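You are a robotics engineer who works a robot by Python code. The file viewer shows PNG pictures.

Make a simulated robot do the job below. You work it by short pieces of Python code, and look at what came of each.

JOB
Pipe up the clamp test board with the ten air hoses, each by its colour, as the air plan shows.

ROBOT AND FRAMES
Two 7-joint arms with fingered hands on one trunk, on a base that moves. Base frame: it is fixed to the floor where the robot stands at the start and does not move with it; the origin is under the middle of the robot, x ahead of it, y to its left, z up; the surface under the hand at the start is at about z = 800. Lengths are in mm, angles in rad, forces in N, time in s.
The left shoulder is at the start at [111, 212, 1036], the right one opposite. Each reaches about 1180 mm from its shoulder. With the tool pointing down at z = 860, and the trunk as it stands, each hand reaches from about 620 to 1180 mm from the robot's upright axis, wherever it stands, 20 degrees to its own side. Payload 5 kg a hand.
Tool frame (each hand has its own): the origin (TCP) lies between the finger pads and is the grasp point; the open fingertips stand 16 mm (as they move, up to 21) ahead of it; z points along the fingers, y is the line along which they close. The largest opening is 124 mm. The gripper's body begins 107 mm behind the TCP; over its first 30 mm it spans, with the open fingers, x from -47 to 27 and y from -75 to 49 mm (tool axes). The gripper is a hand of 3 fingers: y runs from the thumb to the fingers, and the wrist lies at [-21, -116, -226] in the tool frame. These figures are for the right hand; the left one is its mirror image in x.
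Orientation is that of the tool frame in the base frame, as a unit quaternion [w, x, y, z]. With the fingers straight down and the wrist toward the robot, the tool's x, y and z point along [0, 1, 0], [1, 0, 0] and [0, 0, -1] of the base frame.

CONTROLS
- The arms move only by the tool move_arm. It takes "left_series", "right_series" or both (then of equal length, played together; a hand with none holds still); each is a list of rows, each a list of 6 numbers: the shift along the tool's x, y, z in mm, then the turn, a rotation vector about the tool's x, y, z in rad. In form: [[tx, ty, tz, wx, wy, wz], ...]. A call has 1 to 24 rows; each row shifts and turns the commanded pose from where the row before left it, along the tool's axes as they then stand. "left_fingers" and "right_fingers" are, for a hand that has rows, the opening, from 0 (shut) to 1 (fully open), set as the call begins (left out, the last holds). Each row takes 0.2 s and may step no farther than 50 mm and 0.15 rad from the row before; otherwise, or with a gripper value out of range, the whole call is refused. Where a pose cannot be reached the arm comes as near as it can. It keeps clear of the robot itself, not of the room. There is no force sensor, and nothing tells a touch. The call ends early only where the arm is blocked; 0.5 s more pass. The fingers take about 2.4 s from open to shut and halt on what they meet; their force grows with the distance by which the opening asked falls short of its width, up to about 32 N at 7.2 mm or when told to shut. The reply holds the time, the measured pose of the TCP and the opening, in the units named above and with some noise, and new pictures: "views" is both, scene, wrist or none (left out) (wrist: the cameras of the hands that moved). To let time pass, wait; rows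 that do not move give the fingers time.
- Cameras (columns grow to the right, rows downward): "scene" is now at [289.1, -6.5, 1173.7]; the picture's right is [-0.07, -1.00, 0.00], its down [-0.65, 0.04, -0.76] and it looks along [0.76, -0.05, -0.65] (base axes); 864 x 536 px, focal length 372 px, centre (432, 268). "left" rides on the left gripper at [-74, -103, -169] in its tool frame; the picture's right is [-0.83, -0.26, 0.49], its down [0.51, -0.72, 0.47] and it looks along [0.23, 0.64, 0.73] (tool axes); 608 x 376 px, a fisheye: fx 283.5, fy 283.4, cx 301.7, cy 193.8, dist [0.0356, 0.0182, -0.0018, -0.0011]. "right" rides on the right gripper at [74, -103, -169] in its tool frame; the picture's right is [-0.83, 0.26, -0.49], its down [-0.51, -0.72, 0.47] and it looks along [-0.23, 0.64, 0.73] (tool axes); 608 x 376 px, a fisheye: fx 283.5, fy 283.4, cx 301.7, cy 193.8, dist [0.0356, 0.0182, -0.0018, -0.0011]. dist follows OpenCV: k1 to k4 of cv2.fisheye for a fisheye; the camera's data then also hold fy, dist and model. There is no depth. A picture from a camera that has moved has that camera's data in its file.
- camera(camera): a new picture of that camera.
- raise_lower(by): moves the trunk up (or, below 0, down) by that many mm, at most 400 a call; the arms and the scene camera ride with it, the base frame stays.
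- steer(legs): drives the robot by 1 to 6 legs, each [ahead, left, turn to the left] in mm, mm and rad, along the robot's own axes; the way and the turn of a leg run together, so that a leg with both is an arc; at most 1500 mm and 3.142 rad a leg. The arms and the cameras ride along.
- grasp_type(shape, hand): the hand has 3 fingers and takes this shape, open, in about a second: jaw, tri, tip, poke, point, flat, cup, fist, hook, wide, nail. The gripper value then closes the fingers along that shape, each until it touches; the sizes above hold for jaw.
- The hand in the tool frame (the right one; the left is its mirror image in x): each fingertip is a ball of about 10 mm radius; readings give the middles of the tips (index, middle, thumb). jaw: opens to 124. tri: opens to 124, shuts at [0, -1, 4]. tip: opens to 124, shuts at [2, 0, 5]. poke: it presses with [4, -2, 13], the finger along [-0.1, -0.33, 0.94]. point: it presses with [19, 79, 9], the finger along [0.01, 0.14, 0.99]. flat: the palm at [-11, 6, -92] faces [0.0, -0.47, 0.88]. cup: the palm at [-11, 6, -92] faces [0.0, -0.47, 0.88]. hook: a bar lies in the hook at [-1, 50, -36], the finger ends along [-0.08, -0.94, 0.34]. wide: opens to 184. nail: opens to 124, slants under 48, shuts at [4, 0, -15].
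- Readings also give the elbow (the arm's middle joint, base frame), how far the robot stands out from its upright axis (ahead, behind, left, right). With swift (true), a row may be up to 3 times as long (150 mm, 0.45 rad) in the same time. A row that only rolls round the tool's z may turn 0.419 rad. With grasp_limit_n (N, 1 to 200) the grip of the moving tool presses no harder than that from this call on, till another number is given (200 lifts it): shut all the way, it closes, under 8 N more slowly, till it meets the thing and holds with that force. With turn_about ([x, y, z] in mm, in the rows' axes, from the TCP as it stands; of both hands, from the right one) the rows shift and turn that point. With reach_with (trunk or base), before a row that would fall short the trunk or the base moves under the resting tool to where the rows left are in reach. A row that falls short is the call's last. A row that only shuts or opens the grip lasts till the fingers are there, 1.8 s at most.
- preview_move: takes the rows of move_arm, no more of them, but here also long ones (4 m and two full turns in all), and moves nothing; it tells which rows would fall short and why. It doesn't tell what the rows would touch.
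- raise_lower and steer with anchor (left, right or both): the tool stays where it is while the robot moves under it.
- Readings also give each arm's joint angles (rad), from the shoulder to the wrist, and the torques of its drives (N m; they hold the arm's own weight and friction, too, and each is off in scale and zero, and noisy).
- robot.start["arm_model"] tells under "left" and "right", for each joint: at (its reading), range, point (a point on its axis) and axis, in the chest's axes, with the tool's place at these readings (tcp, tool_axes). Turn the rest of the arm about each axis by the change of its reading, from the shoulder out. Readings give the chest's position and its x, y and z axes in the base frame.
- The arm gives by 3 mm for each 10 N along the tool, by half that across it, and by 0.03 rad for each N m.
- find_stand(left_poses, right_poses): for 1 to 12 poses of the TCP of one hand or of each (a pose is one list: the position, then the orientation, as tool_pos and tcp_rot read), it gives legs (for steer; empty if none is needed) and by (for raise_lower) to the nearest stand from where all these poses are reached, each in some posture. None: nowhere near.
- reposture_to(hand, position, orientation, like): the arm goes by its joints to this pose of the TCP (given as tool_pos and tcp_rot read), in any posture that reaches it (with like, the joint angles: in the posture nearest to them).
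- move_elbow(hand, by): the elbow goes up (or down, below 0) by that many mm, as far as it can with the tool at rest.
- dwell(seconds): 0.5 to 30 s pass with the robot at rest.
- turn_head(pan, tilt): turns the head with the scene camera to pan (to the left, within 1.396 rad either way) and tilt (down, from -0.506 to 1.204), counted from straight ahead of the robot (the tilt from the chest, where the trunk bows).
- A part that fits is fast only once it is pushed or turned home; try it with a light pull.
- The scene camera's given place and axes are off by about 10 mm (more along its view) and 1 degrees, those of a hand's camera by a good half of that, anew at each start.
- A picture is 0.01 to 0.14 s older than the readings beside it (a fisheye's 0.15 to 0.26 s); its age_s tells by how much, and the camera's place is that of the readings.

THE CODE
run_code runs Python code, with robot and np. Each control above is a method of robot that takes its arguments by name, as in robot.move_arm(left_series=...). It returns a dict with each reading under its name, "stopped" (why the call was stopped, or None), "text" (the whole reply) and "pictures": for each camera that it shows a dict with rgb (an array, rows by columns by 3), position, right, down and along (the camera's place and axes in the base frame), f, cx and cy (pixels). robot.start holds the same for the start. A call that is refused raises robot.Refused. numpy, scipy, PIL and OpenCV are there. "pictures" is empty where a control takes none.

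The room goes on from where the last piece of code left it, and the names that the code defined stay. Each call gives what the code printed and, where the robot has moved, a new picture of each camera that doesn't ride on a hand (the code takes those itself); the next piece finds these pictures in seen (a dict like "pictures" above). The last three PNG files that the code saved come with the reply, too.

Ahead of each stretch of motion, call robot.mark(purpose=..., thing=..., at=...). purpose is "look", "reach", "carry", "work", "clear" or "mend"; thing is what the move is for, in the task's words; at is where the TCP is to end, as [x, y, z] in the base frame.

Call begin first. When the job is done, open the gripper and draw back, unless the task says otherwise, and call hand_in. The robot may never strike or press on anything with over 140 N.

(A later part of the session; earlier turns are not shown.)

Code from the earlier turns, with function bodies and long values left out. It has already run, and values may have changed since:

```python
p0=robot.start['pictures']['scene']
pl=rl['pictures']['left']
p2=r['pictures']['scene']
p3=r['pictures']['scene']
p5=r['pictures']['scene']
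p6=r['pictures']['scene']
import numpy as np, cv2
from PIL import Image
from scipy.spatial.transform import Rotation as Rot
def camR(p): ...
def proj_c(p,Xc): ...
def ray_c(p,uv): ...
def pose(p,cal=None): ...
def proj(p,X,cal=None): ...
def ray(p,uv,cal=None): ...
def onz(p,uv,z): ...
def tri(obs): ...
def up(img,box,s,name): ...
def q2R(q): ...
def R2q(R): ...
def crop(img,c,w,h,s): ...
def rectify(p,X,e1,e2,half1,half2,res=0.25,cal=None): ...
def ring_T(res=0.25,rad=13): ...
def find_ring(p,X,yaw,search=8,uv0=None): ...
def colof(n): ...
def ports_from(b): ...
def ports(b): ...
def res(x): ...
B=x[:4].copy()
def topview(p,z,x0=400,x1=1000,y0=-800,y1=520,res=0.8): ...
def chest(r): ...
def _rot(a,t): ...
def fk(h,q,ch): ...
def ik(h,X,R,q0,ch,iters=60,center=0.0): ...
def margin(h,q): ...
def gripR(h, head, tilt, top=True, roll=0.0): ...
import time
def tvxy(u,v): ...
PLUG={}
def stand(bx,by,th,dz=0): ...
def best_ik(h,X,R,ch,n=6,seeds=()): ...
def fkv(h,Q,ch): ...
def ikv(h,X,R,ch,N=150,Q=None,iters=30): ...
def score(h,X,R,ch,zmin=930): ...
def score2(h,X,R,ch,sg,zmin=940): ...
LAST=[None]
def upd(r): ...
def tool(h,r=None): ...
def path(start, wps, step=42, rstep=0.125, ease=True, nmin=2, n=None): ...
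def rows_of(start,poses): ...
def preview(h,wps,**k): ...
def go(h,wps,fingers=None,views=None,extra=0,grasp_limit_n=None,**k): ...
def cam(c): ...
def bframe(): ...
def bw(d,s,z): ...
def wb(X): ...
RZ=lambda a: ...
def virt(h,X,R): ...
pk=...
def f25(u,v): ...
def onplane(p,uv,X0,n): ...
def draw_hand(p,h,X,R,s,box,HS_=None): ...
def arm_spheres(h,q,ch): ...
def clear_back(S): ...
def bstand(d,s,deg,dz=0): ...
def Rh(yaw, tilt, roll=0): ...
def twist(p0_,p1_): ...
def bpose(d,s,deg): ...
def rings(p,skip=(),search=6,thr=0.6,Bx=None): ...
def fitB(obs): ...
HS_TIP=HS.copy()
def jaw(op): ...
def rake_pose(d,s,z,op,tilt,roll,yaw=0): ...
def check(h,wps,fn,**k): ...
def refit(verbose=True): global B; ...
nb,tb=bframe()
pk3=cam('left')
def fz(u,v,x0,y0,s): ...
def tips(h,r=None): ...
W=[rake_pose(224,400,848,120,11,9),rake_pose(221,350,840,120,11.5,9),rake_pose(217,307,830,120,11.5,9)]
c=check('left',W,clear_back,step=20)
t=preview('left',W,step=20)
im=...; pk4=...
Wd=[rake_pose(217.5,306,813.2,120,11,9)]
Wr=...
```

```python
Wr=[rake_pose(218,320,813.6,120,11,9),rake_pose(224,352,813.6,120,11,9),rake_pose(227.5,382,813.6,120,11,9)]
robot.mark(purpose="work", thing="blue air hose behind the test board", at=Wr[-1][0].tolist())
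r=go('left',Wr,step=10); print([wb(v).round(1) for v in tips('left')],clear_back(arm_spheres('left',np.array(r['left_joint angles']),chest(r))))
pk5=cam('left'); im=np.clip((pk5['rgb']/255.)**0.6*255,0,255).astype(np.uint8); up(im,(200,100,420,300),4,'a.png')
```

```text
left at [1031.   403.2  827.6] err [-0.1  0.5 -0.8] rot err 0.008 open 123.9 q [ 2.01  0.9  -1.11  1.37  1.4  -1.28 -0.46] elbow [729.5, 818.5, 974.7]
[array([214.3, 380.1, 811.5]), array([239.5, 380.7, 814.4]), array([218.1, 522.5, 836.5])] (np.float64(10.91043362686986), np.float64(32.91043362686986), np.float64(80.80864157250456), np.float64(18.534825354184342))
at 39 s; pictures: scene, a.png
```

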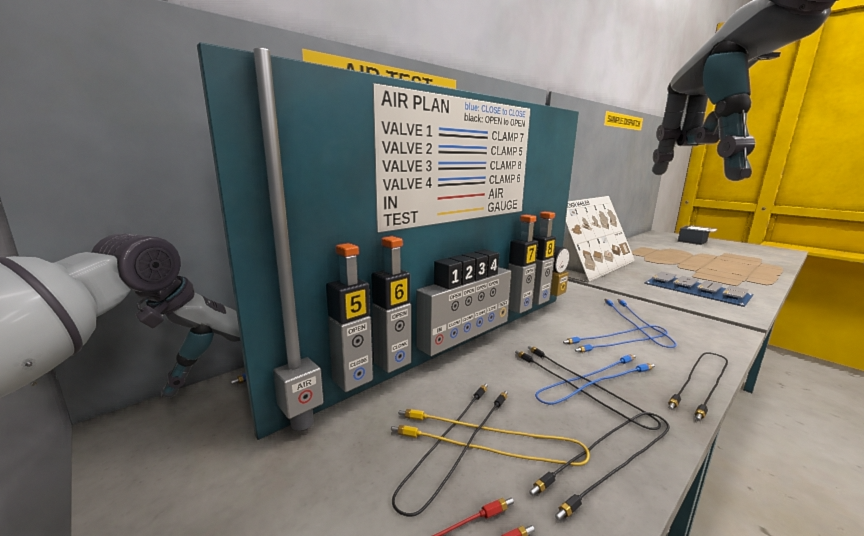

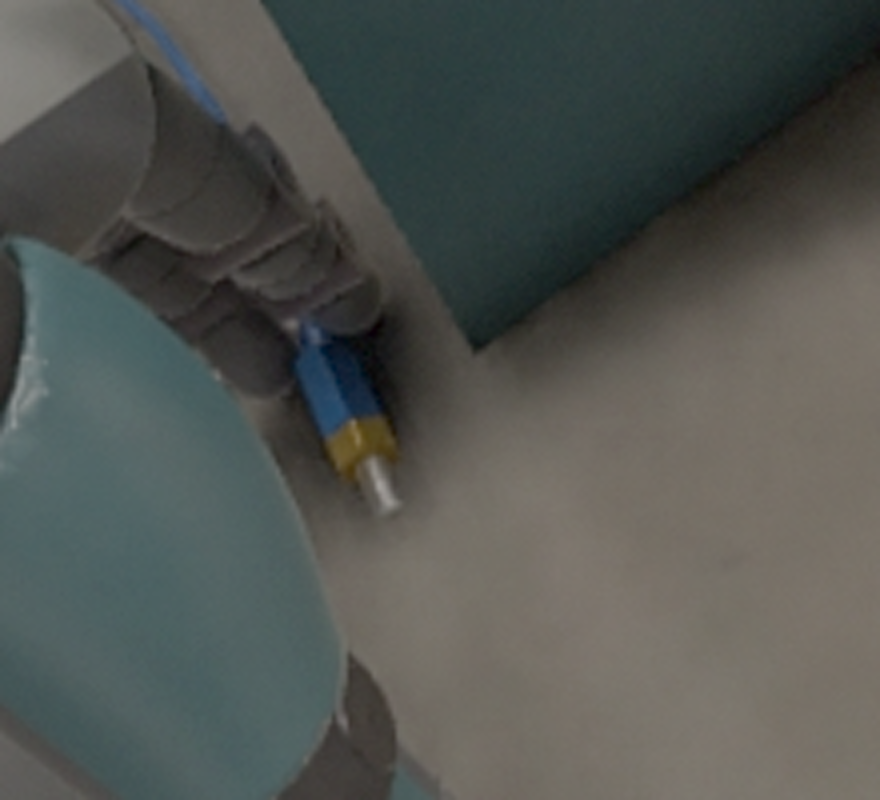

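```python
ch=chest(LAST[0]); HS=HS_TIP; T=np.radians(45)
def pinch_pose(h,Xp,head,tilt=T,roll=0.):
    R=gripR(h,head,tilt,True,roll); return Xp-R@np.array([-1.5 if h=='left' else 1.5,0,5.]),R
for d,s,hd in ((60,560,180),(20,560,180),(-20,560,180),(-20,560,160),(-20,560,200),(-60,560,190),(-60,560,170)):
    X,R=pinch_pose('left',bw(d,s,811),B[3]+np.radians(hd))
    Q,m,pts=ikv('left',X,R,ch,200); k=(Q[:,5]<0)&(pts[:,3,2]>900)
    if k.any():
        i=np.argmax(np.where(k,m,-1)); print(d,s,hd,round(m[i],2),Q[i].round(2),wb(pts[i,3]).round(),np.round(clear_back(arm_spheres('left',Q[i],ch))))
    else: print(d,s,hd,None)
```

```text
60 560 180 0.52 [ 1.65  1.07 -0.84  1.4   2.22 -1.49 -0.33] [ -46. 1011.  911.] [-19. -14.  69.  91.]
20 560 180 0.6 [ 1.62  1.13 -0.86  1.54  2.24 -1.4  -0.29] [ -54. 1037.  918.] [13. 26. 63. 91.]
-20 560 180 0.61 [ 1.57  1.17 -0.85  1.66  2.25 -1.33 -0.24] [ -62. 1058.  921.] [47. 67. 67. 96.]
-20 560 160 0.47 [ 1.92  1.08 -1.27  1.5   2.39 -1.54 -0.52] [-29. 994. 963.] [17. 39. 42. 70.]
-20 560 200 0.66 [ 1.45  1.34 -0.81  1.85  2.2  -0.97 -0.02] [ -93. 1125.  955.] [115. 117.  79. 108.]
-60 560 190 0.65 [ 1.29  1.23 -0.58  1.87  2.14 -1.15 -0.04] [ -91. 1103.  907.] [115. 130.  86. 115.]
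-60 560 170 0.59 [ 1.62  1.14 -0.92  1.7   2.27 -1.41 -0.3 ] [ -55. 1041.  920.] [68. 90. 60. 89.]
at 39 s; pictures: none, as the robot has not moved
```

```python
HS=jaw(124)
Wr=[rake_pose(227,410,813.2,122,11,9),rake_pose(226,435,813.2,122,11,9)]
for ph in range(10,91,10):
    tl=max(0,11*(1-ph/50)); a=np.radians(ph)
    Wr.append(rake_pose(91+135*np.cos(a),435+135*np.sin(a),811.4+12.5*np.sin(np.radians(tl))*0.8,122,tl,9,ph))
Wr+=[rake_pose(55,570,811.4,122,0,9,90),rake_pose(15,570,811.4,122,0,9,90)]
k=dict(step=24,rstep=0.11)
c=check('left',Wr,clear_back,**k); print(c); t=preview('left',Wr,**k); print(t)
if min(c)>7 and t.startswith('every'):
    robot.mark(purpose="work", thing="blue air hose behind the test board", at=Wr[-1][0].tolist())
    r=go('left',Wr,**k); print([wb(v).round(1) for v in tips('left')])
    pk6=cam('left'); up(pk6['rgb'],(150,0,608,376),2,'a.png')
```

```text
[12, 12, 16, 27, 33, 37, 41, 47, 55, 64, 74, 85, 98, 105, 102, 99, 96, 97, 98, 101, 105, 107]
every row is in reach
left fingertips at the last pose, as now bent (base frame): [[811.0, 476.0, 812.0], [809.0, 500.0, 811.0], [671.0, 461.0, 836.0]]
left at [741.7 471.5 826.7] err [ 0.5 -1.2 -0.7] rot err 0.008 open 121.8 q [ 1.93  1.11 -1.12  2.3   1.08 -1.91  1.75] elbow [689.8, 909.9, 971.4]
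[array([ 11.3, 555.9, 812.3]), array([ 16. , 579.4, 812. ]), array([-125.7,  564.7,  835.4])]
at 44 s; pictures: scene, a.png
```

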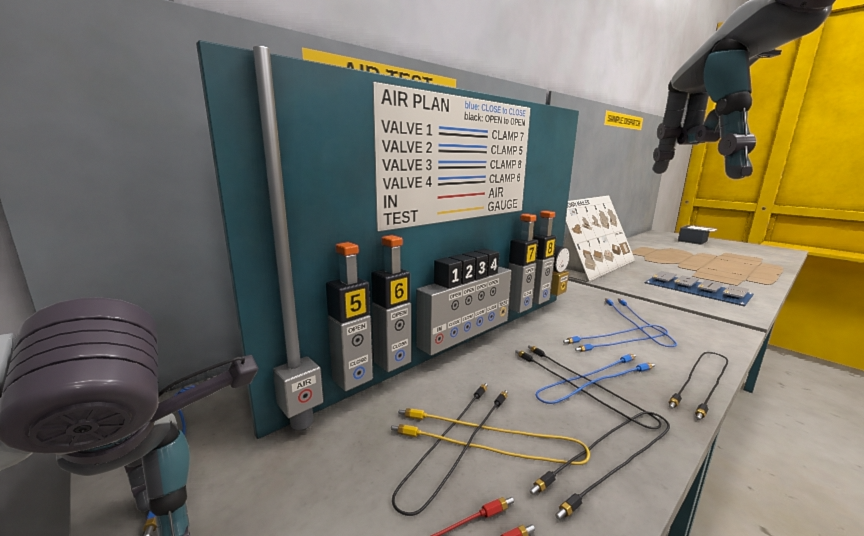

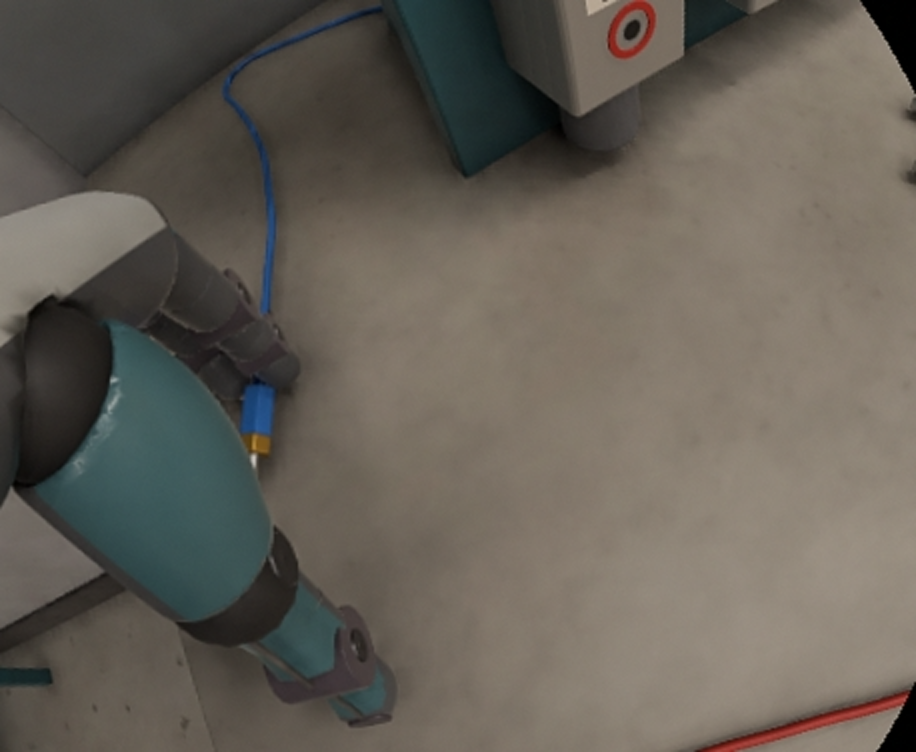

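```python
src6 = r'''
DIM=dict(ab=6.5,an=7.0,Lb=20.,Ln=8.,rs=3.0,Ls=14.,rt=3.3,Lt=5.,rh=2.1)
def plug_frame(a,roll):
    a=a/np.linalg.norm(a); e2=np.cross([0,0,1.],a); e2/=np.linalg.norm(e2); e3=np.cross(a,e2)
    return np.c_[a,np.cos(roll)*e2+np.sin(roll)*e3,-np.sin(roll)*e2+np.cos(roll)*e3]
_HN=np.array([[0,np.sin(k*np.pi/3),np.cos(k*np.pi/3)] for k in range(6)]+[[1,0,0],[-1,0,0]])
def _hex(o,d,ap,x0,x1):
    c=np.r_[[ap]*6,x1,-x0]; den=d@_HN.T; num=c-_HN@o
    with np.errstate(divide='ignore',invalid='ignore'): t=num/den
    tin=np.where(den<0,t,-1e9); k=tin.argmax(1); tin=tin.max(1); tout=np.where(den>0,t,1e9).min(1)
    return np.where(tin<tout,tin,1e9),k
def _cyl(o,d,r,x0,x1):
    A=d[:,1]**2+d[:,2]**2; b=o[1]*d[:,1]+o[2]*d[:,2]; c=o[1]**2+o[2]**2-r*r; D=b*b-A*c; s=np.sqrt(np.maximum(D,0))
    t0=(-b-s)/A; t1=(-b+s)/A; ta=(x0-o[0])/d[:,0]; tb_=(x1-o[0])/d[:,0]
    tin=np.maximum(t0,np.minimum(ta,tb_)); tout=np.minimum(t1,np.maximum(ta,tb_))
    return np.where((D>0)&(tin<tout),tin,1e9)
def _sph(o,d,c,r):
    v=o-c; b=d@v; D=b*b-(v@v-r*r); return np.where(D>0,-b-np.sqrt(np.maximum(D,0)),1e9)
def plug_labels(o,d,N,F,D=None):
    # N: middle of the nut's front face, F: plug axes. labels: 0 none, 1-8 body, 9-16 nut, 17-21 stem, 22 boot, 23 hose
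    D=D or DIM; o=F.T@(o-N); d=d@F
    tb_,kb=_hex(o,d,D['ab'],-D['Lb']-D['Ln'],-D['Ln']); tn,kn=_hex(o,d,D['an'],-D['Ln'],0)
    ts=np.minimum(_cyl(o,d,D['rs'],-1,D['Ls']-D['rs']*0.7),_sph(o,d,np.array([D['Ls']-D['rs'],0,0]),D['rs']))
    L=D['Lb']+D['Ln']; tt=_cyl(o,d,D['rt'],-L-D['Lt'],-L+1); th=_cyl(o,d,D['rh'],-L-30,-L)
    Tm=np.c_[tb_,tn,ts,tt,th]; w=Tm.argmin(1); hit=Tm.min(1)<1e8
    e=np.cross([1.,0,0],o); e/=np.linalg.norm(e); Pt=o+d*np.where(ts<1e8,ts,0)[:,None]
    ks=np.clip(((Pt@e)/D['rs']*2.5+2.5).astype(int),0,4)
    lab=np.choose(w,[1+kb,9+kn,17+ks,22,23]); return np.where(hit,lab,0)
def angs(a): return np.arctan2(a[1],a[0]),np.arcsin(a[2]/np.linalg.norm(a))
def avec(hd,pt): return np.array([np.cos(hd)*np.cos(pt),np.sin(hd)*np.cos(pt),np.sin(pt)])
class PlugView:
    def __init__(s,p,N,a,mask=None,blur=0.6,x0=-32,x1=18,rad=12.,ss=3):
        s.p=p; s.ss=ss; s.blur=blur; F=plug_frame(a,0)
        pts=np.array([N+F@np.array([x,rr*np.cos(k),rr*np.sin(k)]) for x,rr in ((x0,rad*0.8),(-26,rad),(2,rad),(x1,rad*0.65)) for k in np.arange(12)*np.pi/6])
        uv=proj(p,pts); H,W=p['rgb'].shape[:2]
        s.u0,s.v0=np.maximum(np.floor(uv.min(0)).astype(int)-2,0); s.u1,s.v1=np.minimum(np.ceil(uv.max(0)).astype(int)+3,[W,H])
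        s.w=s.u1-s.u0; s.h=s.v1-s.v0
        m=np.zeros((s.h,s.w),np.uint8); cv2.fillConvexPoly(m,cv2.convexHull(np.round(uv-[s.u0,s.v0]).astype(np.int32)),1)
        if mask is not None: m[mask[s.v0:s.v1,s.u0:s.u1]>0]=0
        s.m=m>0
        U,V=np.meshgrid(s.u0-0.5+(np.arange(s.w*ss)+.5)/ss,s.v0-0.5+(np.arange(s.h*ss)+.5)/ss)
        s.o,s.d=ray(p,np.c_[U.ravel(),V.ravel()])
        s.I=p['rgb'][s.v0:s.v1,s.u0:s.u1].astype(np.float32)
        yy,xx=np.mgrid[:s.h,:s.w]; s.xx=(xx/s.w-.5).astype(np.float32); s.yy=(yy/s.h-.5).astype(np.float32)
    def res(s,N,F,D=None,img=False):
        lab=plug_labels(s.o,s.d,N,F,D).reshape(s.h*s.ss,s.w*s.ss); A=[]
        for l in np.unique(lab):
            c=cv2.GaussianBlur(cv2.resize((lab==l).astype(np.float32),(s.w,s.h),interpolation=cv2.INTER_AREA),(0,0),s.blur)
            A.append(c)
            if l==0:
                sh=cv2.GaussianBlur(1-c,(0,0),3.0); gy,gx=np.gradient(sh)
                A+=[c*s.xx,c*s.yy,c*sh,c*gx*5,c*gy*5]
        A=np.stack(A,-1); Am=A[s.m]; Y=s.I[s.m]
        co=np.linalg.solve(Am.T@Am+1e-2*np.eye(Am.shape[1]),Am.T@Y+1e-2*Y.mean(0))
        if img: return np.clip(A@co,0,255),lab
        return (Am@co-Y).ravel()
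    def show(s,N,F,D=None,k=8,half=None):
        c=np.array([s.u0+s.w//2,s.v0+s.h//2]); half=half or max(s.w,s.h)//2+4
        pad=cv2.copyMakeBorder(s.p['rgb'],100,100,100,100,cv2.BORDER_CONSTANT)
        im=cv2.resize(pad[c[1]-half+100:c[1]+half+100,c[0]-half+100:c[0]+half+100],None,fx=k,fy=k,interpolation=cv2.INTER_CUBIC)
        im=np.clip((im/255.)**0.75*255,0,255).astype(np.uint8)
        U,V=np.meshgrid(c[0]-half-0.5+(np.arange(2*half*k)+.5)/k,c[1]-half-0.5+(np.arange(2*half*k)+.5)/k)
        o,d=ray(s.p,np.c_[U.ravel(),V.ravel()]); lab=plug_labels(o,d,N,F,D).reshape(U.shape)
        g=np.digitize(lab,[1,9,17,22,23]); g[g==5]=0; e=(g!=np.roll(g,1,0))|(g!=np.roll(g,1,1)); e&=((np.indices(e.shape).sum(0)//3)%2==0)
        im[e]=(0,255,0); return im
def lm(f,x0,steps,iters=14,prior=None,c=12.):
    x=np.array(x0,float); steps=np.array(steps,float); lam=1e-3
    def full(x,w=None):
        r=f(x)/6.
        return r,(prior(x) if prior else np.zeros(0))
    cost=lambda r,q:np.sum((c/6)**2*2*(np.sqrt(1+(r*6/c)**2)-1))/6+np.sum(q*q)
    r,q=full(x); C=cost(r,q); H=np.eye(len(x))
    for it in range(iters):
        Jr=[];Jq=[]
        for i in range(len(x)):
            e=np.zeros(len(x)); e[i]=steps[i]; a,b=full(x+e); a2,b2=full(x-e); Jr.append((a-a2)/2); Jq.append((b-b2)/2)
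        Jr=np.array(Jr).T; Jq=np.array(Jq).T.reshape(len(q),len(x)); w=1/np.sqrt(1+(r*6/c)**2)/6
        H=Jr.T@(Jr*w[:,None])+Jq.T@Jq; g=Jr.T@(r*w)+Jq.T@q
        dx=-np.linalg.solve(H+lam*np.diag(np.diag(H))+1e-6*np.eye(len(x)),g); best=None
        for al in (1,2,4,0.4):
            xn=x+al*dx*steps; rn,qn=full(xn); Cn=cost(rn,qn)
            if best is None or Cn<best[0]: best=(Cn,xn,rn,qn)
        if best[0]>=C-1e-2: break
        C,x,r,q=best
    return x,C/len(r)*6,np.sqrt(np.diag(np.linalg.inv(H+1e-6*np.eye(len(x)))))*steps
'''
open('lib6.py','w').write(src6); exec(src6)
def dims_fit(views,N0,hd0):
    keys=['ab','an','Lb','Ln','rs','Ls']
    vs=[PlugView(p,N0,avec(hd0,0),rad=14,x0=-36,x1=22) for p in views]
    def unpack(x):
        D=dict(DIM); D.update(zip(keys,x[4:])); return np.array([x[0],x[1],800+D['an']]),plug_frame(avec(x[2],0),x[3]),D
    f=lambda x:np.concatenate([v.res(*unpack(x)) for v in vs])
    x,C,sd=lm(f,np.r_[N0[:2],hd0,0,[DIM[k] for k in keys]],[.3,.3,.015,.05]+[.25]*6,iters=25)
    print(x.round(2),np.degrees(x[2]).round(1),round(C,2)); return [cv2.resize(v.show(*unpack(x)),(400,400)) for v in vs]
t=time.time(); ims=[]
for k,views in (('red2',[p0,p3,p2,pl]),('D2',[p0,p2,p6,p5])):
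    X,hd=PLUG[k]; ims.append(np.hstack(dims_fit(views,X+avec(hd,0)*19,hd)))
Image.fromarray(np.vstack(ims)).save('a.png'); print(time.time()-t)
```

```text
[533.36 130.38  -1.73  -0.12   6.54   6.2   21.59   8.32   3.41  11.16] -98.8 1.47
[ 647.03 -358.24   -1.84    0.17    5.33    6.13   21.01    7.56    3.71   12.55] -105.7 3.06
17.636771202087402
at 44 s; pictures: a.png
```

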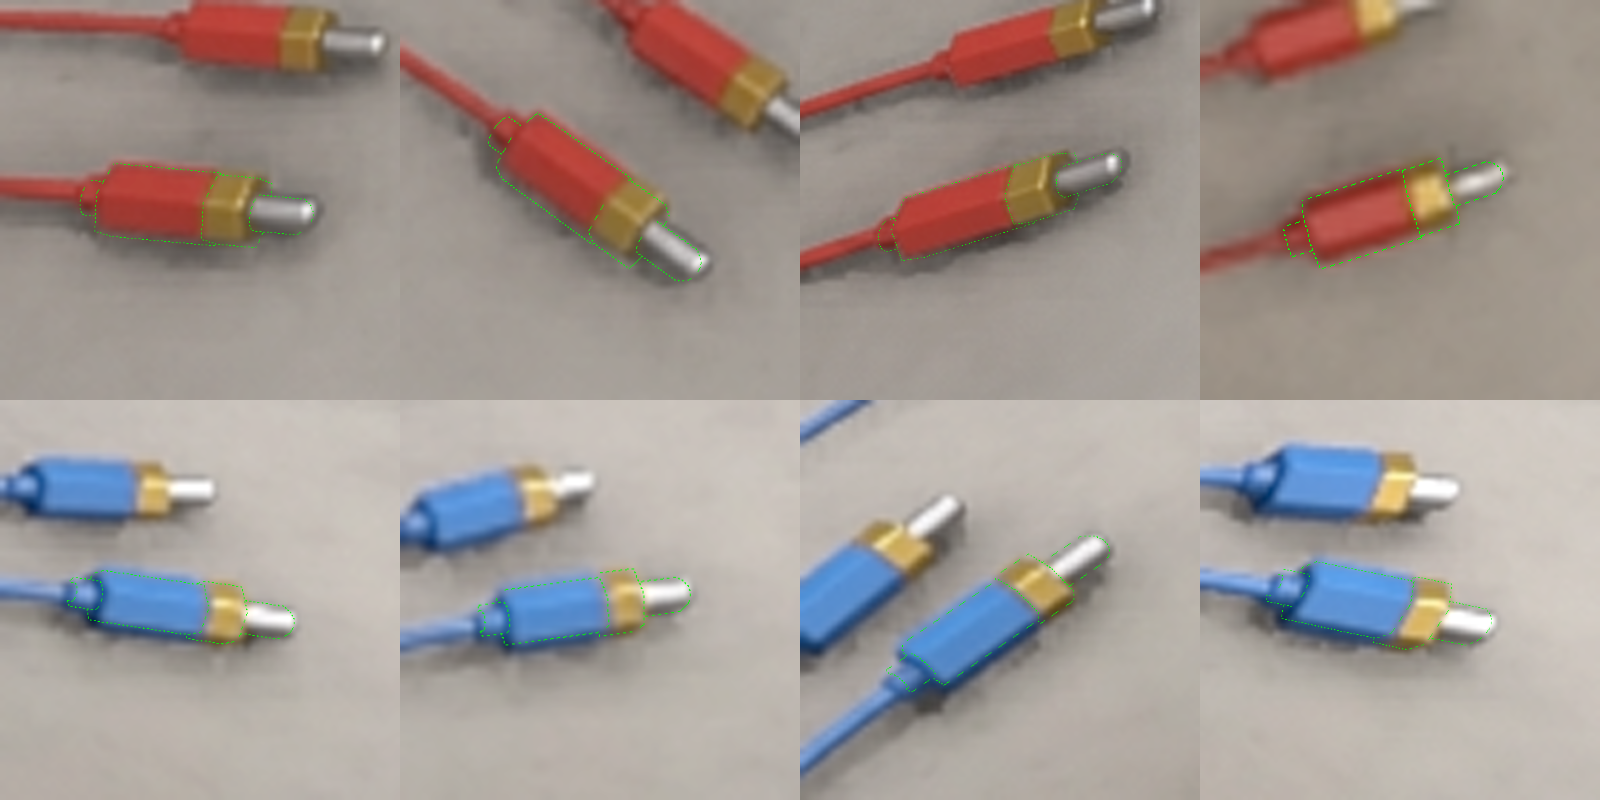

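```python
a=crop(pk6['rgb'],(279,212),60,70,12); b=crop(pk5['rgb'],(287,203),60,70,12)
Image.fromarray(np.clip((np.hstack([a,b])/255.)**0.7*255,0,255).astype(np.uint8)).save('a.png')
for p,uvs in ((pk6,[(279,192),(277.5,217),(277,224),(276,235)]),(pk5,[(279,185),(289,207),(293,216),(297,227)])):
    X=onz(p,uvs,807); print([wb(x).round(1) for x in X],np.linalg.norm(X[1]-pose(p)[0]))
```

```text
[array([  6.1, 566.5, 807. ]), array([-15.1, 576.1, 807. ]), array([-20.7, 578.7, 807. ]), array([-29.3, 583. , 807. ])] 242.34670932195007
[array([225.2, 381.1, 807. ]), array([223.8, 406.5, 807. ]), array([223.3, 416.1, 807. ]), array([223.6, 426.8, 807. ])] 241.84997212378136
at 44 s; pictures: a.png
```

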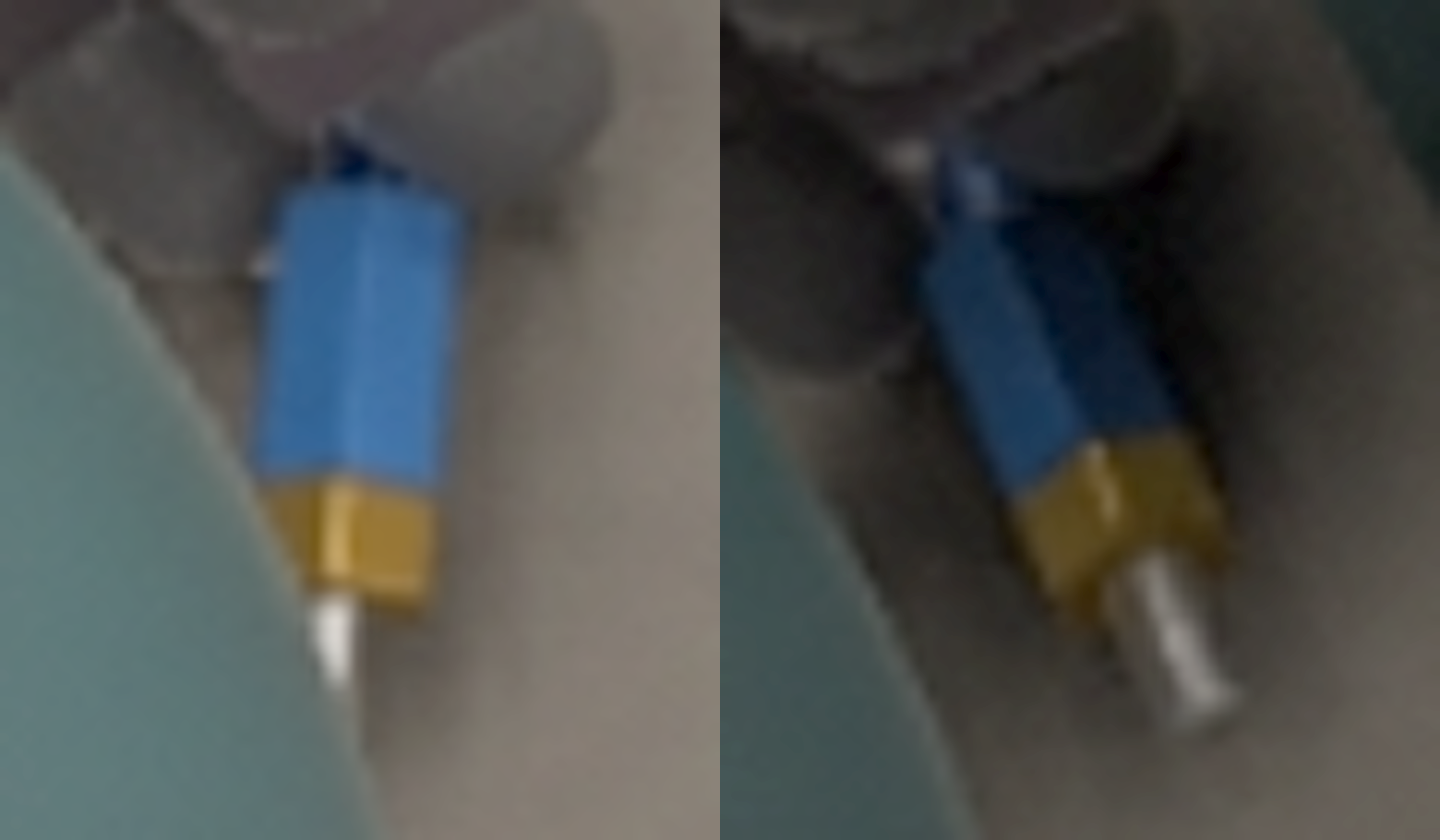

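```python
DIM.update(ab=6.,an=6.,Lb=22.,Ln=8.,rs=3.5,Ls=14.,rt=3.3,Lt=4.5,rh=2.0)
def fit_table(views,N0,hd0,masks=None,z=806.,free_z=False,show=True):
    N0=np.array([N0[0],N0[1],z]); x=np.r_[N0[:2],hd0,0,z]
    for blur,rad in ((1.3,15),(0.7,11)):
        vs=[PlugView(p,np.array([x[0],x[1],x[4]]),avec(x[2],0),mask=None if masks is None else masks[i],blur=blur+(0.5 if p['name']=='right' else 0),rad=rad,x0=-36,x1=20,ss=2 if blur>1 else 3) for i,p in enumerate(views)]
        un=lambda x:(np.array([x[0],x[1],x[4]]),plug_frame(avec(x[2],0),x[3]))
        x,C,sd=lm(lambda x:np.concatenate([v.res(*un(x)) for v in vs]),x,[.4,.4,.02,.06,.4],iters=8,prior=lambda x:np.array([x[3]/0.02,(x[4]-z)/(3 if free_z else 0.02)]))
    ims=[cv2.resize(v.show(*un(x),k=6),(330,330)) for v in vs] if show else None
    return un(x)[0],x[2],C,ims
Wr=[rake_pose(-38,566,811.6,122,0,9,90)]
robot.mark(purpose="work", thing="blue air hose behind the test board", at=Wr[-1][0].tolist())
r=go('left',Wr,step=20); print([wb(v).round(1) for v in tips('left')])
pk7=cam('left'); up(pk7['rgb'],(230,160,330,260),6,'a.png')
N,hd,C,ims=fit_table([pk7],onz(pk7,[(277,225)],806)[0],B[3]+np.radians(158)); print(wb(N),np.degrees(hd-B[3]),C); Image.fromarray(np.hstack(ims)).save('b.png')
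```

```text
left at [690.1 462.6 827.9] err [0.6 2.4 0.3] rot err 0.005 open 123.1 q [ 2.09  1.09 -1.3   2.39  1.16 -1.91  1.92] elbow [698.6, 899.5, 1006.4]
[array([-42.6, 555. , 812.6]), array([-35.7, 580.3, 811.9]), array([-178. ,  563.5,  837.2])]
[-73.11 574.9  806.  ] 165.97912667424038 1.888722300129225
at 46 s; pictures: scene, a.png, b.png
```

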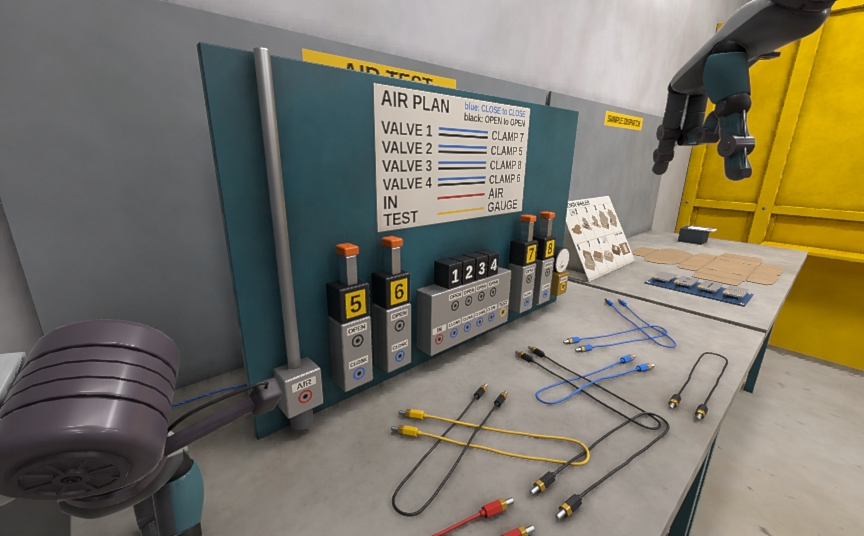

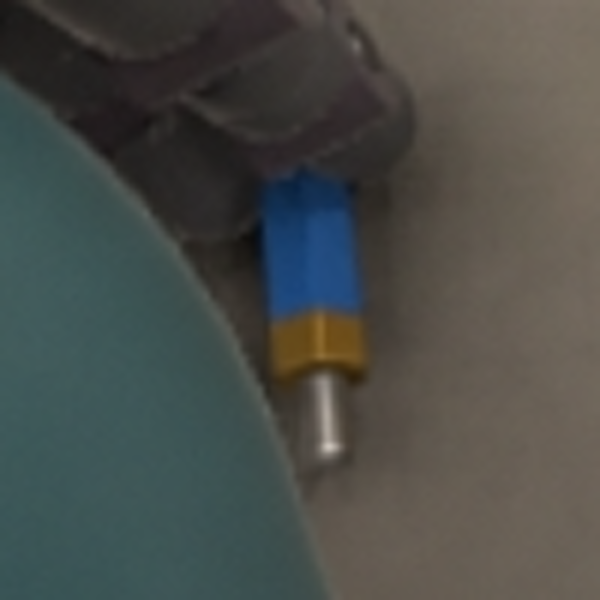

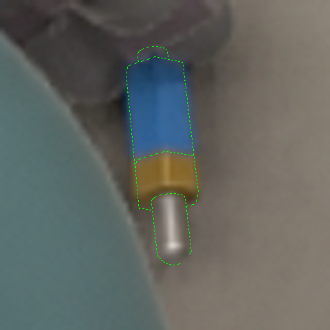

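```python
src7 = r'''
TIPC={'left':np.array([[-2.5,16,5.5],[-0.8,-16,4.8]]),'right':np.array([[2.5,16,5.5],[0.8,-16,4.8]])}
def pinch_pose(h,Xp,head,tilt=np.radians(45),roll=0.):
    # pose that puts the line between the two fingertips level, across the plug, with its middle at Xp
    a,b=TIPC[h]; u=(a-b)/np.linalg.norm(a-b); ax=np.cross(u,[0,1.,0]); Rc=Rot.from_rotvec(ax/np.linalg.norm(ax)*np.arcsin(np.linalg.norm(ax))).as_matrix()
    R=gripR(h,head,tilt,True,roll)@Rc
    return Xp-R@((a+b)/2),R
'''
exec(src7); open('lib7.py','w').write(src7)
NH,hdH=N,hd
G=NH-18*avec(hdH,0)
X0,R0=tool('left')
W1=[(X0+np.array([0,0,14])+4*nb,R0),(X0+np.array([0,0,50])+15*nb+10*tb,RZ(np.radians(-14))@R0)]
robot.mark(purpose="clear", thing="blue air hose from behind the board", at=W1[-1][0].tolist())
r=go('left',W1,step=25)
Wp=[pinch_pose('left',np.array([G[0],G[1],850]),hdH)]
robot.mark(purpose="reach", thing="blue air hose from behind the board, first plug", at=Wp[-1][0].tolist())
r=upd(robot.grasp_type(shape='tip',hand='left')); HS=HS_TIP
c=check('left',Wp,clear_back); print(c); t=preview('left',Wp); print(t)
if min(c)>10 and t.startswith('every'):
    r=go('left',Wp,fingers=0.19); print(r['left_fingertips'],[wb(v).round(1) for v in tips('left')])
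    pg=cam('left'); up(pg['rgb'],(150,0,608,376),2,'a.png')
```

```text
left at [702.5 474.5 877.7] err [-0.8 -0.4 -0.2] rot err 0.001 open 123.0 q [ 2.22  1.18 -1.31  2.37  1.24 -1.78  1.61] elbow [683.0, 931.2, 1034.3]
[126, 122, 118, 113, 109, 106, 102, 98, 94, 89, 83, 78, 72, 68, 63]
every row is in reach
left fingertips at the last pose, as now bent (base frame): [[739.0, 405.0, 849.0], [793.0, 477.0, 883.0], [744.0, 548.0, 853.0]]
left at [743.1 475.1 852.8] err [-0.9 -1.7  0.3] rot err 0.004 open 22.2 q [ 1.91  1.2  -1.22  1.69  2.39 -1.4  -0.33] elbow [670.3, 947.4, 977.2]
[[-2.3, 21.3, 5.4], [12.8, -4.4, -56.1], [0.3, -22.4, 4.2]] [array([-61.5, 548.3, 850.1]), array([ -3.5, 562.3, 883.4]), array([-50.4, 590.6, 850.1])]
at 51 s; pictures: scene, a.png
```

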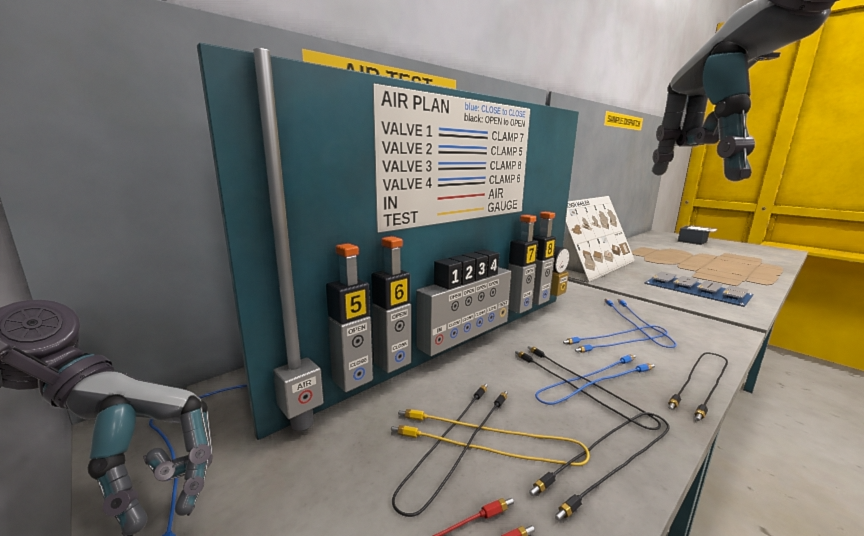

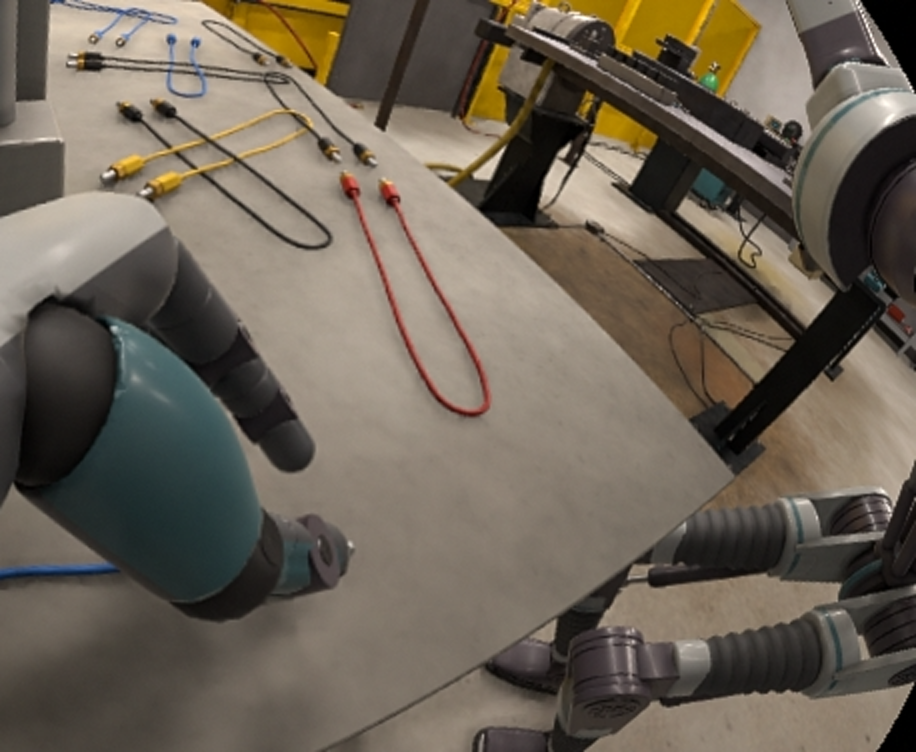

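```python
print('tip pred',proj(pg,NH+14*avec(hdH,0))[0],'seen',fz(353,548,150,0,2))
for uv in ((725,440),(500,215),(835,375),(700,320),(590,228)):
    X=onz(pg,[fz(*uv,150,0,2)],0)[0]; print(uv,X.round(),wb(X).round())
X,R=tool('left')
robot.mark(purpose="look", thing="blue air hose from behind the board, first plug", at=X.tolist())
r=upd(robot.turn_head(pan=0.45,tilt=0.5)); pq=r['pictures']['scene']; pq['name']='scene'
N2,hd2,C,ims=fit_table([pq],NH,hdH); print(wb(N2),np.degrees(hd2-B[3]),C); Image.fromarray(np.hstack(ims)).save('b.png')
```

```text
tip pred [322.8 273.9] seen (326.25, 273.75)
(725, 440) [-1398.    69.     0.] [-2230.   511.     0.]
(500, 215) [-1140. -1403.     0.] [-2213.  -983.     0.]
(835, 375) [-3522.  -174.    -0.] [-4366.   612.    -0.]
(700, 320) [-2113.  -647.     0.] [-3052.   -81.     0.]
(590, 228) [-1876. -1431.     0.] [-2943.  -892.     0.]
[-75.33 575.3  806.  ] 164.0309849110728 1.692765131147564
at 53 s; pictures: scene, b.png
```

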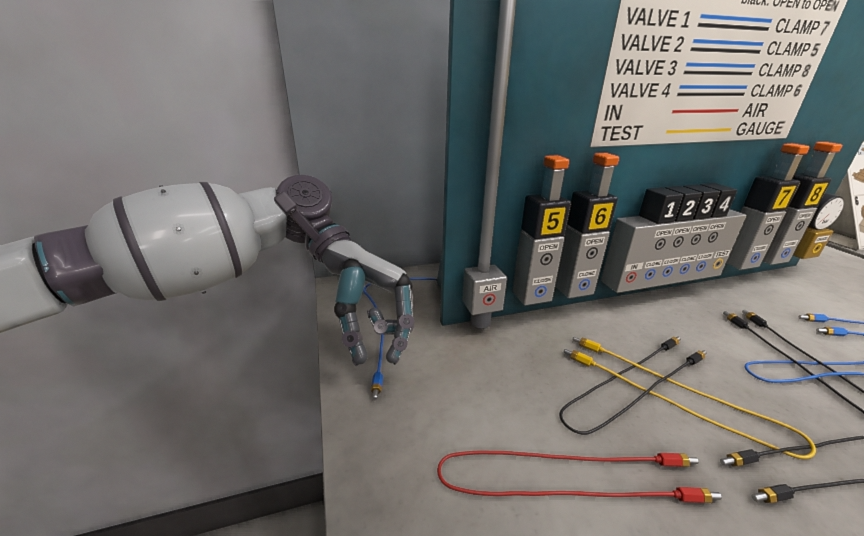

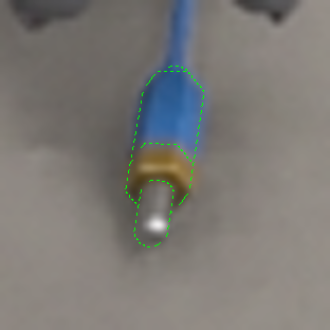

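```python
NH=(0.25*NH+0.75*N2); hdH=(hdH+hd2)/2; G=NH-18*avec(hdH,0)
Wg=[pinch_pose('left',np.array([G[0],G[1],810.0]),hdH)]
robot.mark(purpose="reach", thing="blue air hose from behind the board, first plug", at=Wg[-1][0].tolist())
r=go('left',Wg,step=12); print(r['left_fingertips'],[wb(v).round(1) for v in tips('left')],wb(G), r['left_joint torques'])
pg=cam('left'); pq=cam('scene')
u=proj(pq,G)[0]; v=proj(pg,G)[0]
Image.fromarray(np.clip((np.hstack([crop(pq['rgb'],u,70,70,10),crop(pg['rgb'],v,100,100,7)])/255.)**0.7*255,0,255).astype(np.uint8)).save('a.png')
```

```text
left at [745.9 474.7 814.6] err [ 3.7 -1.7  2.1] rot err 0.006 open 22.5 q [ 1.86  1.18 -1.22  1.67  2.37 -1.39 -0.39] elbow [672.4, 943.1, 965.8]
[[-2.3, 21.3, 5.4], [12.8, -4.4, -56.1], [-1.4, -22.3, 3.4]] [array([-59.2, 547.6, 811.9]), array([ -0.9, 560.5, 845.1]), array([-48. , 589.8, 813.7])] [-57.39 570.54 806.  ] [29.29, 11.36, 18.58, 0.13, 0.54, 0.31, 0.14]
at 54 s; pictures: scene, a.png
```

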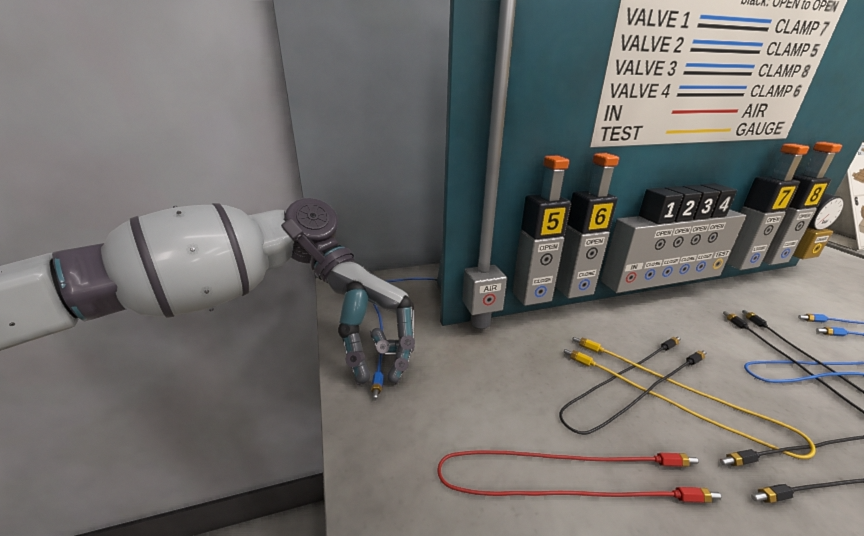

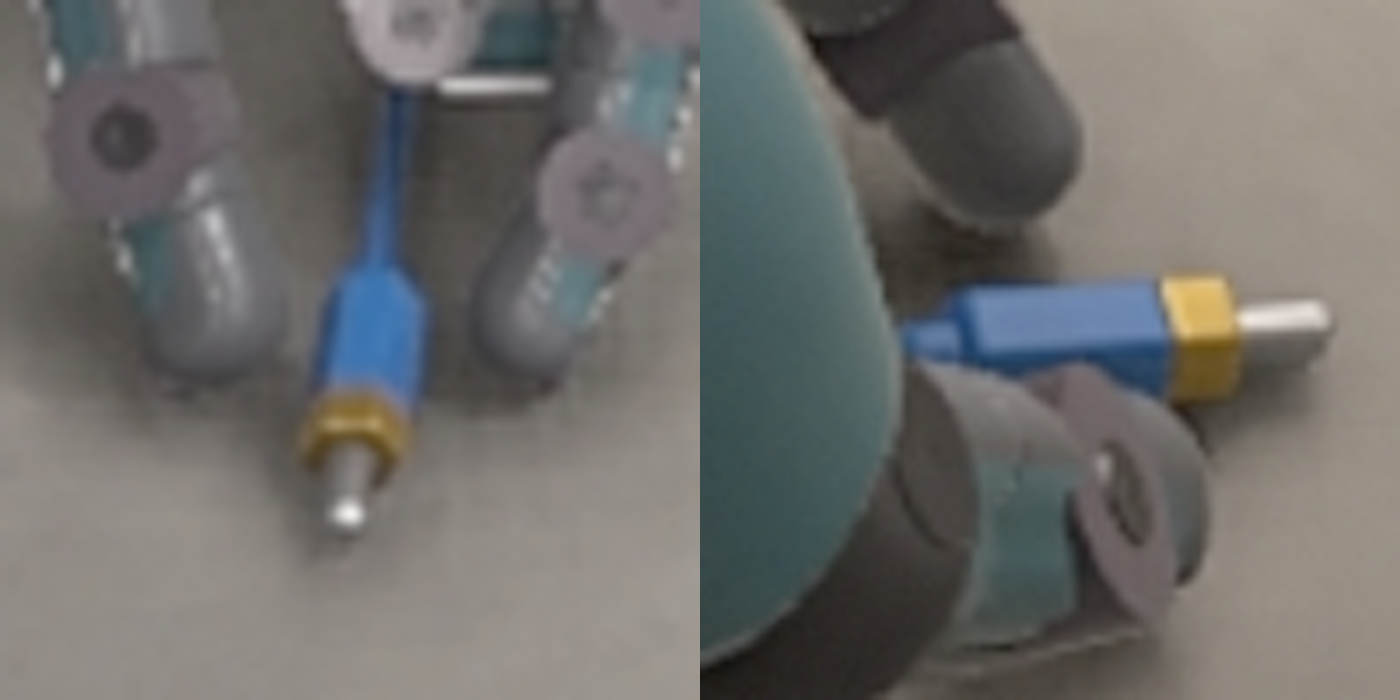

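```python
def shift(h,v,n=1,**k):
    X,R=tool(h); row=[float(a) for a in np.r_[R.T@np.array(v,float)/n,0,0,0]]
    a={h+'_series':[row]*n}
    if 'fingers' in k: a[h+'_fingers']=float(k.pop('fingers'))
    a.update(k); r=upd(robot.move_arm(**a))
    if r['stopped']: print('STOPPED',r['stopped'])
    return r
def status(h):
    r=LAST[0]; print(h,'tcp',wb(tool(h)[0]).round(1),'open',r[h+'_opening'],'tips',r[h+'_fingertips'][0],r[h+'_fingertips'][2],'z',tips(h)[[0,2],2].round(1),'tq',r[h+'_joint torques'])
robot.mark(purpose="reach", thing="blue air hose from behind the board, first plug", at=Wg[-1][0].tolist())
r=shift('left',2*avec(hdH,0)+np.array([0,0,1.2])); status('left')
r=upd(robot.move_arm(left_series=[[0]*6],left_fingers=0.0)); status('left'); print(r['text'][:400])
pg=cam('left'); pq=cam('scene')
Image.fromarray(np.clip((np.hstack([crop(pq['rgb'],u,70,70,10),crop(pg['rgb'],v,100,100,7)])/255.)**0.7*255,0,255).astype(np.uint8)).save('a.png')
```

```text
left tcp [-50.6 567.9 815. ] open 22.3 tips [-2.3, 22.1, 4.6] [-0.7, -21.9, 4.2] z [812.8 813.1] tq [29.25, 11.23, 18.33, 0.68, 0.69, 0.32, 0.13]
left tcp [-51.  568.5 814.5] open 9.9 tips [-2.6, 15.1, 5.7] [-2.5, -18.7, 4.0] z [811.9 814. ] tq [29.34, 11.02, 19.28, 0.45, 1.05, 0.67, 0.12]
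time: 55.6
left_tool_pos: [744.1, 475.7, 814.5]
left_tcp_rot: [-0.022, 0.923, -0.018, -0.383]
left_opening: 9.9
left_shape: tip
left_fingertips: [[-2.6, 15.1, 5.7], [12.8, -4.4, -56.1], [-2.5, -18.7, 4.0]]
left_joint angles: [1.857, 1.182, -1.22, 1.677, 2.367, -1.386, -0.382]
left_joint torques: [29.34, 11.02, 19.28, 0.45, 1.05, 0.67, 0.12]
left_elbow: [671.8, 943.1, 964.4]
right_tool_pos: [551.8,
at 56 s; pictures: scene, a.png
```

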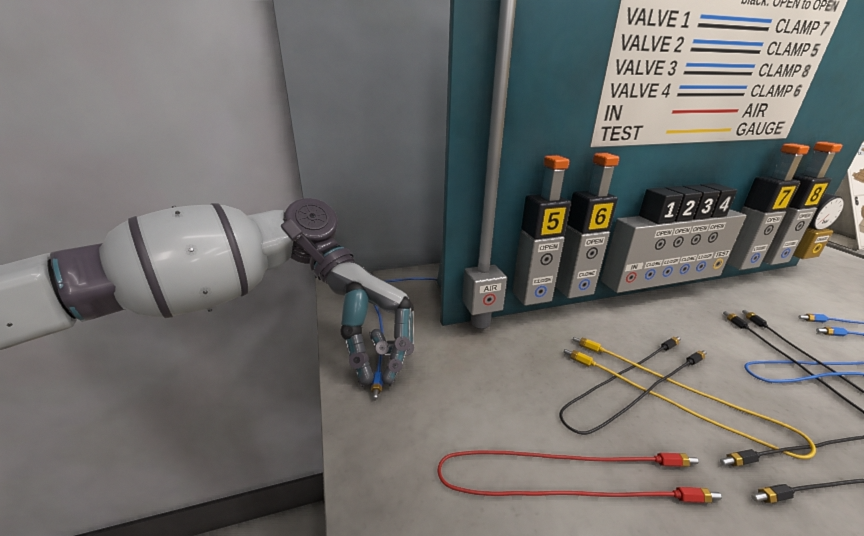

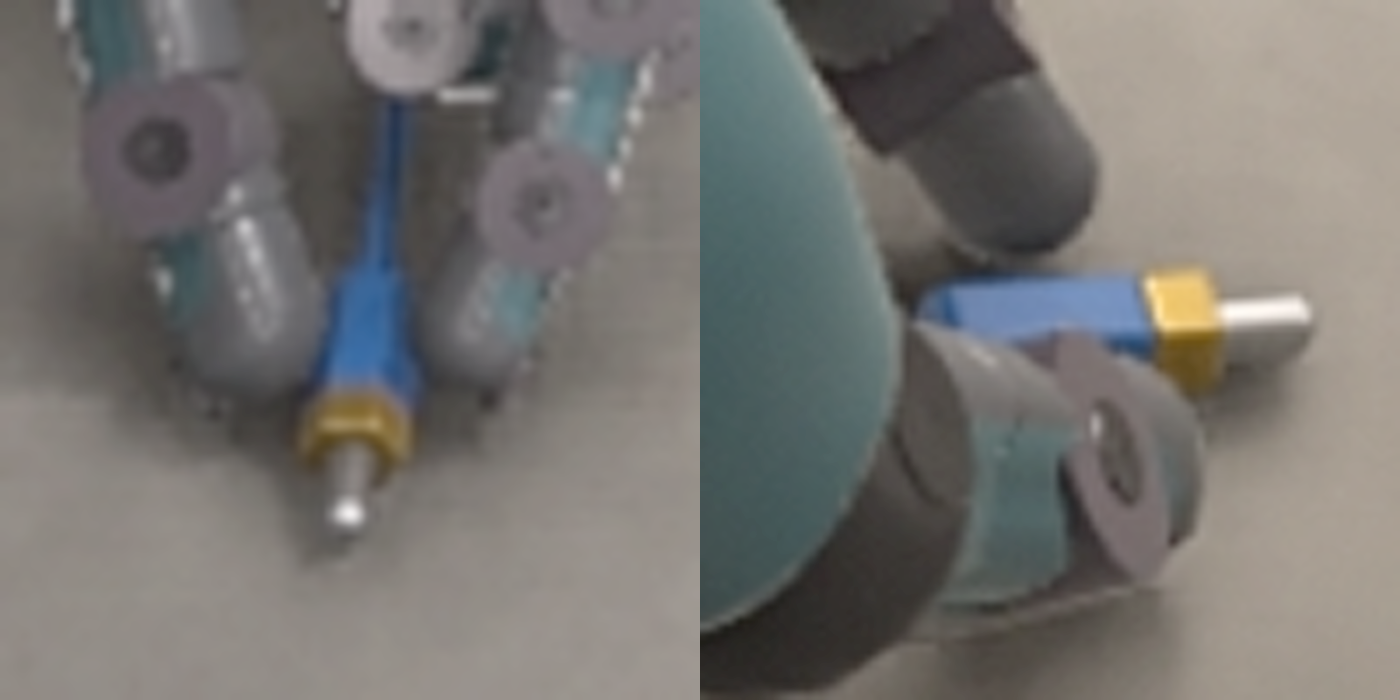

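```python
robot.mark(purpose="carry", thing="blue air hose from behind the board, first plug", at=(tool('left')[0]+[0,0,32]).tolist())
r=shift('left',[0,0,32],n=4); status('left')
pg=cam('left'); pq=cam('scene'); u=proj(pq,G+[0,0,30])[0]
Image.fromarray(np.clip((np.hstack([crop(pq['rgb'],u,70,70,10),crop(pg['rgb'],v,100,100,7)])/255.)**0.7*255,0,255).astype(np.uint8)).save('a.png')
```

```text
left tcp [-53.8 569.1 845.3] open 0.2 tips [-4.5, 2.6, 5.0] [1.3, -10.1, 3.5] z [844.9 842.1] tq [31.31, 10.2, 21.34, -0.52, 1.83, 0.24, 0.31]
at 57 s; pictures: scene, a.png
```

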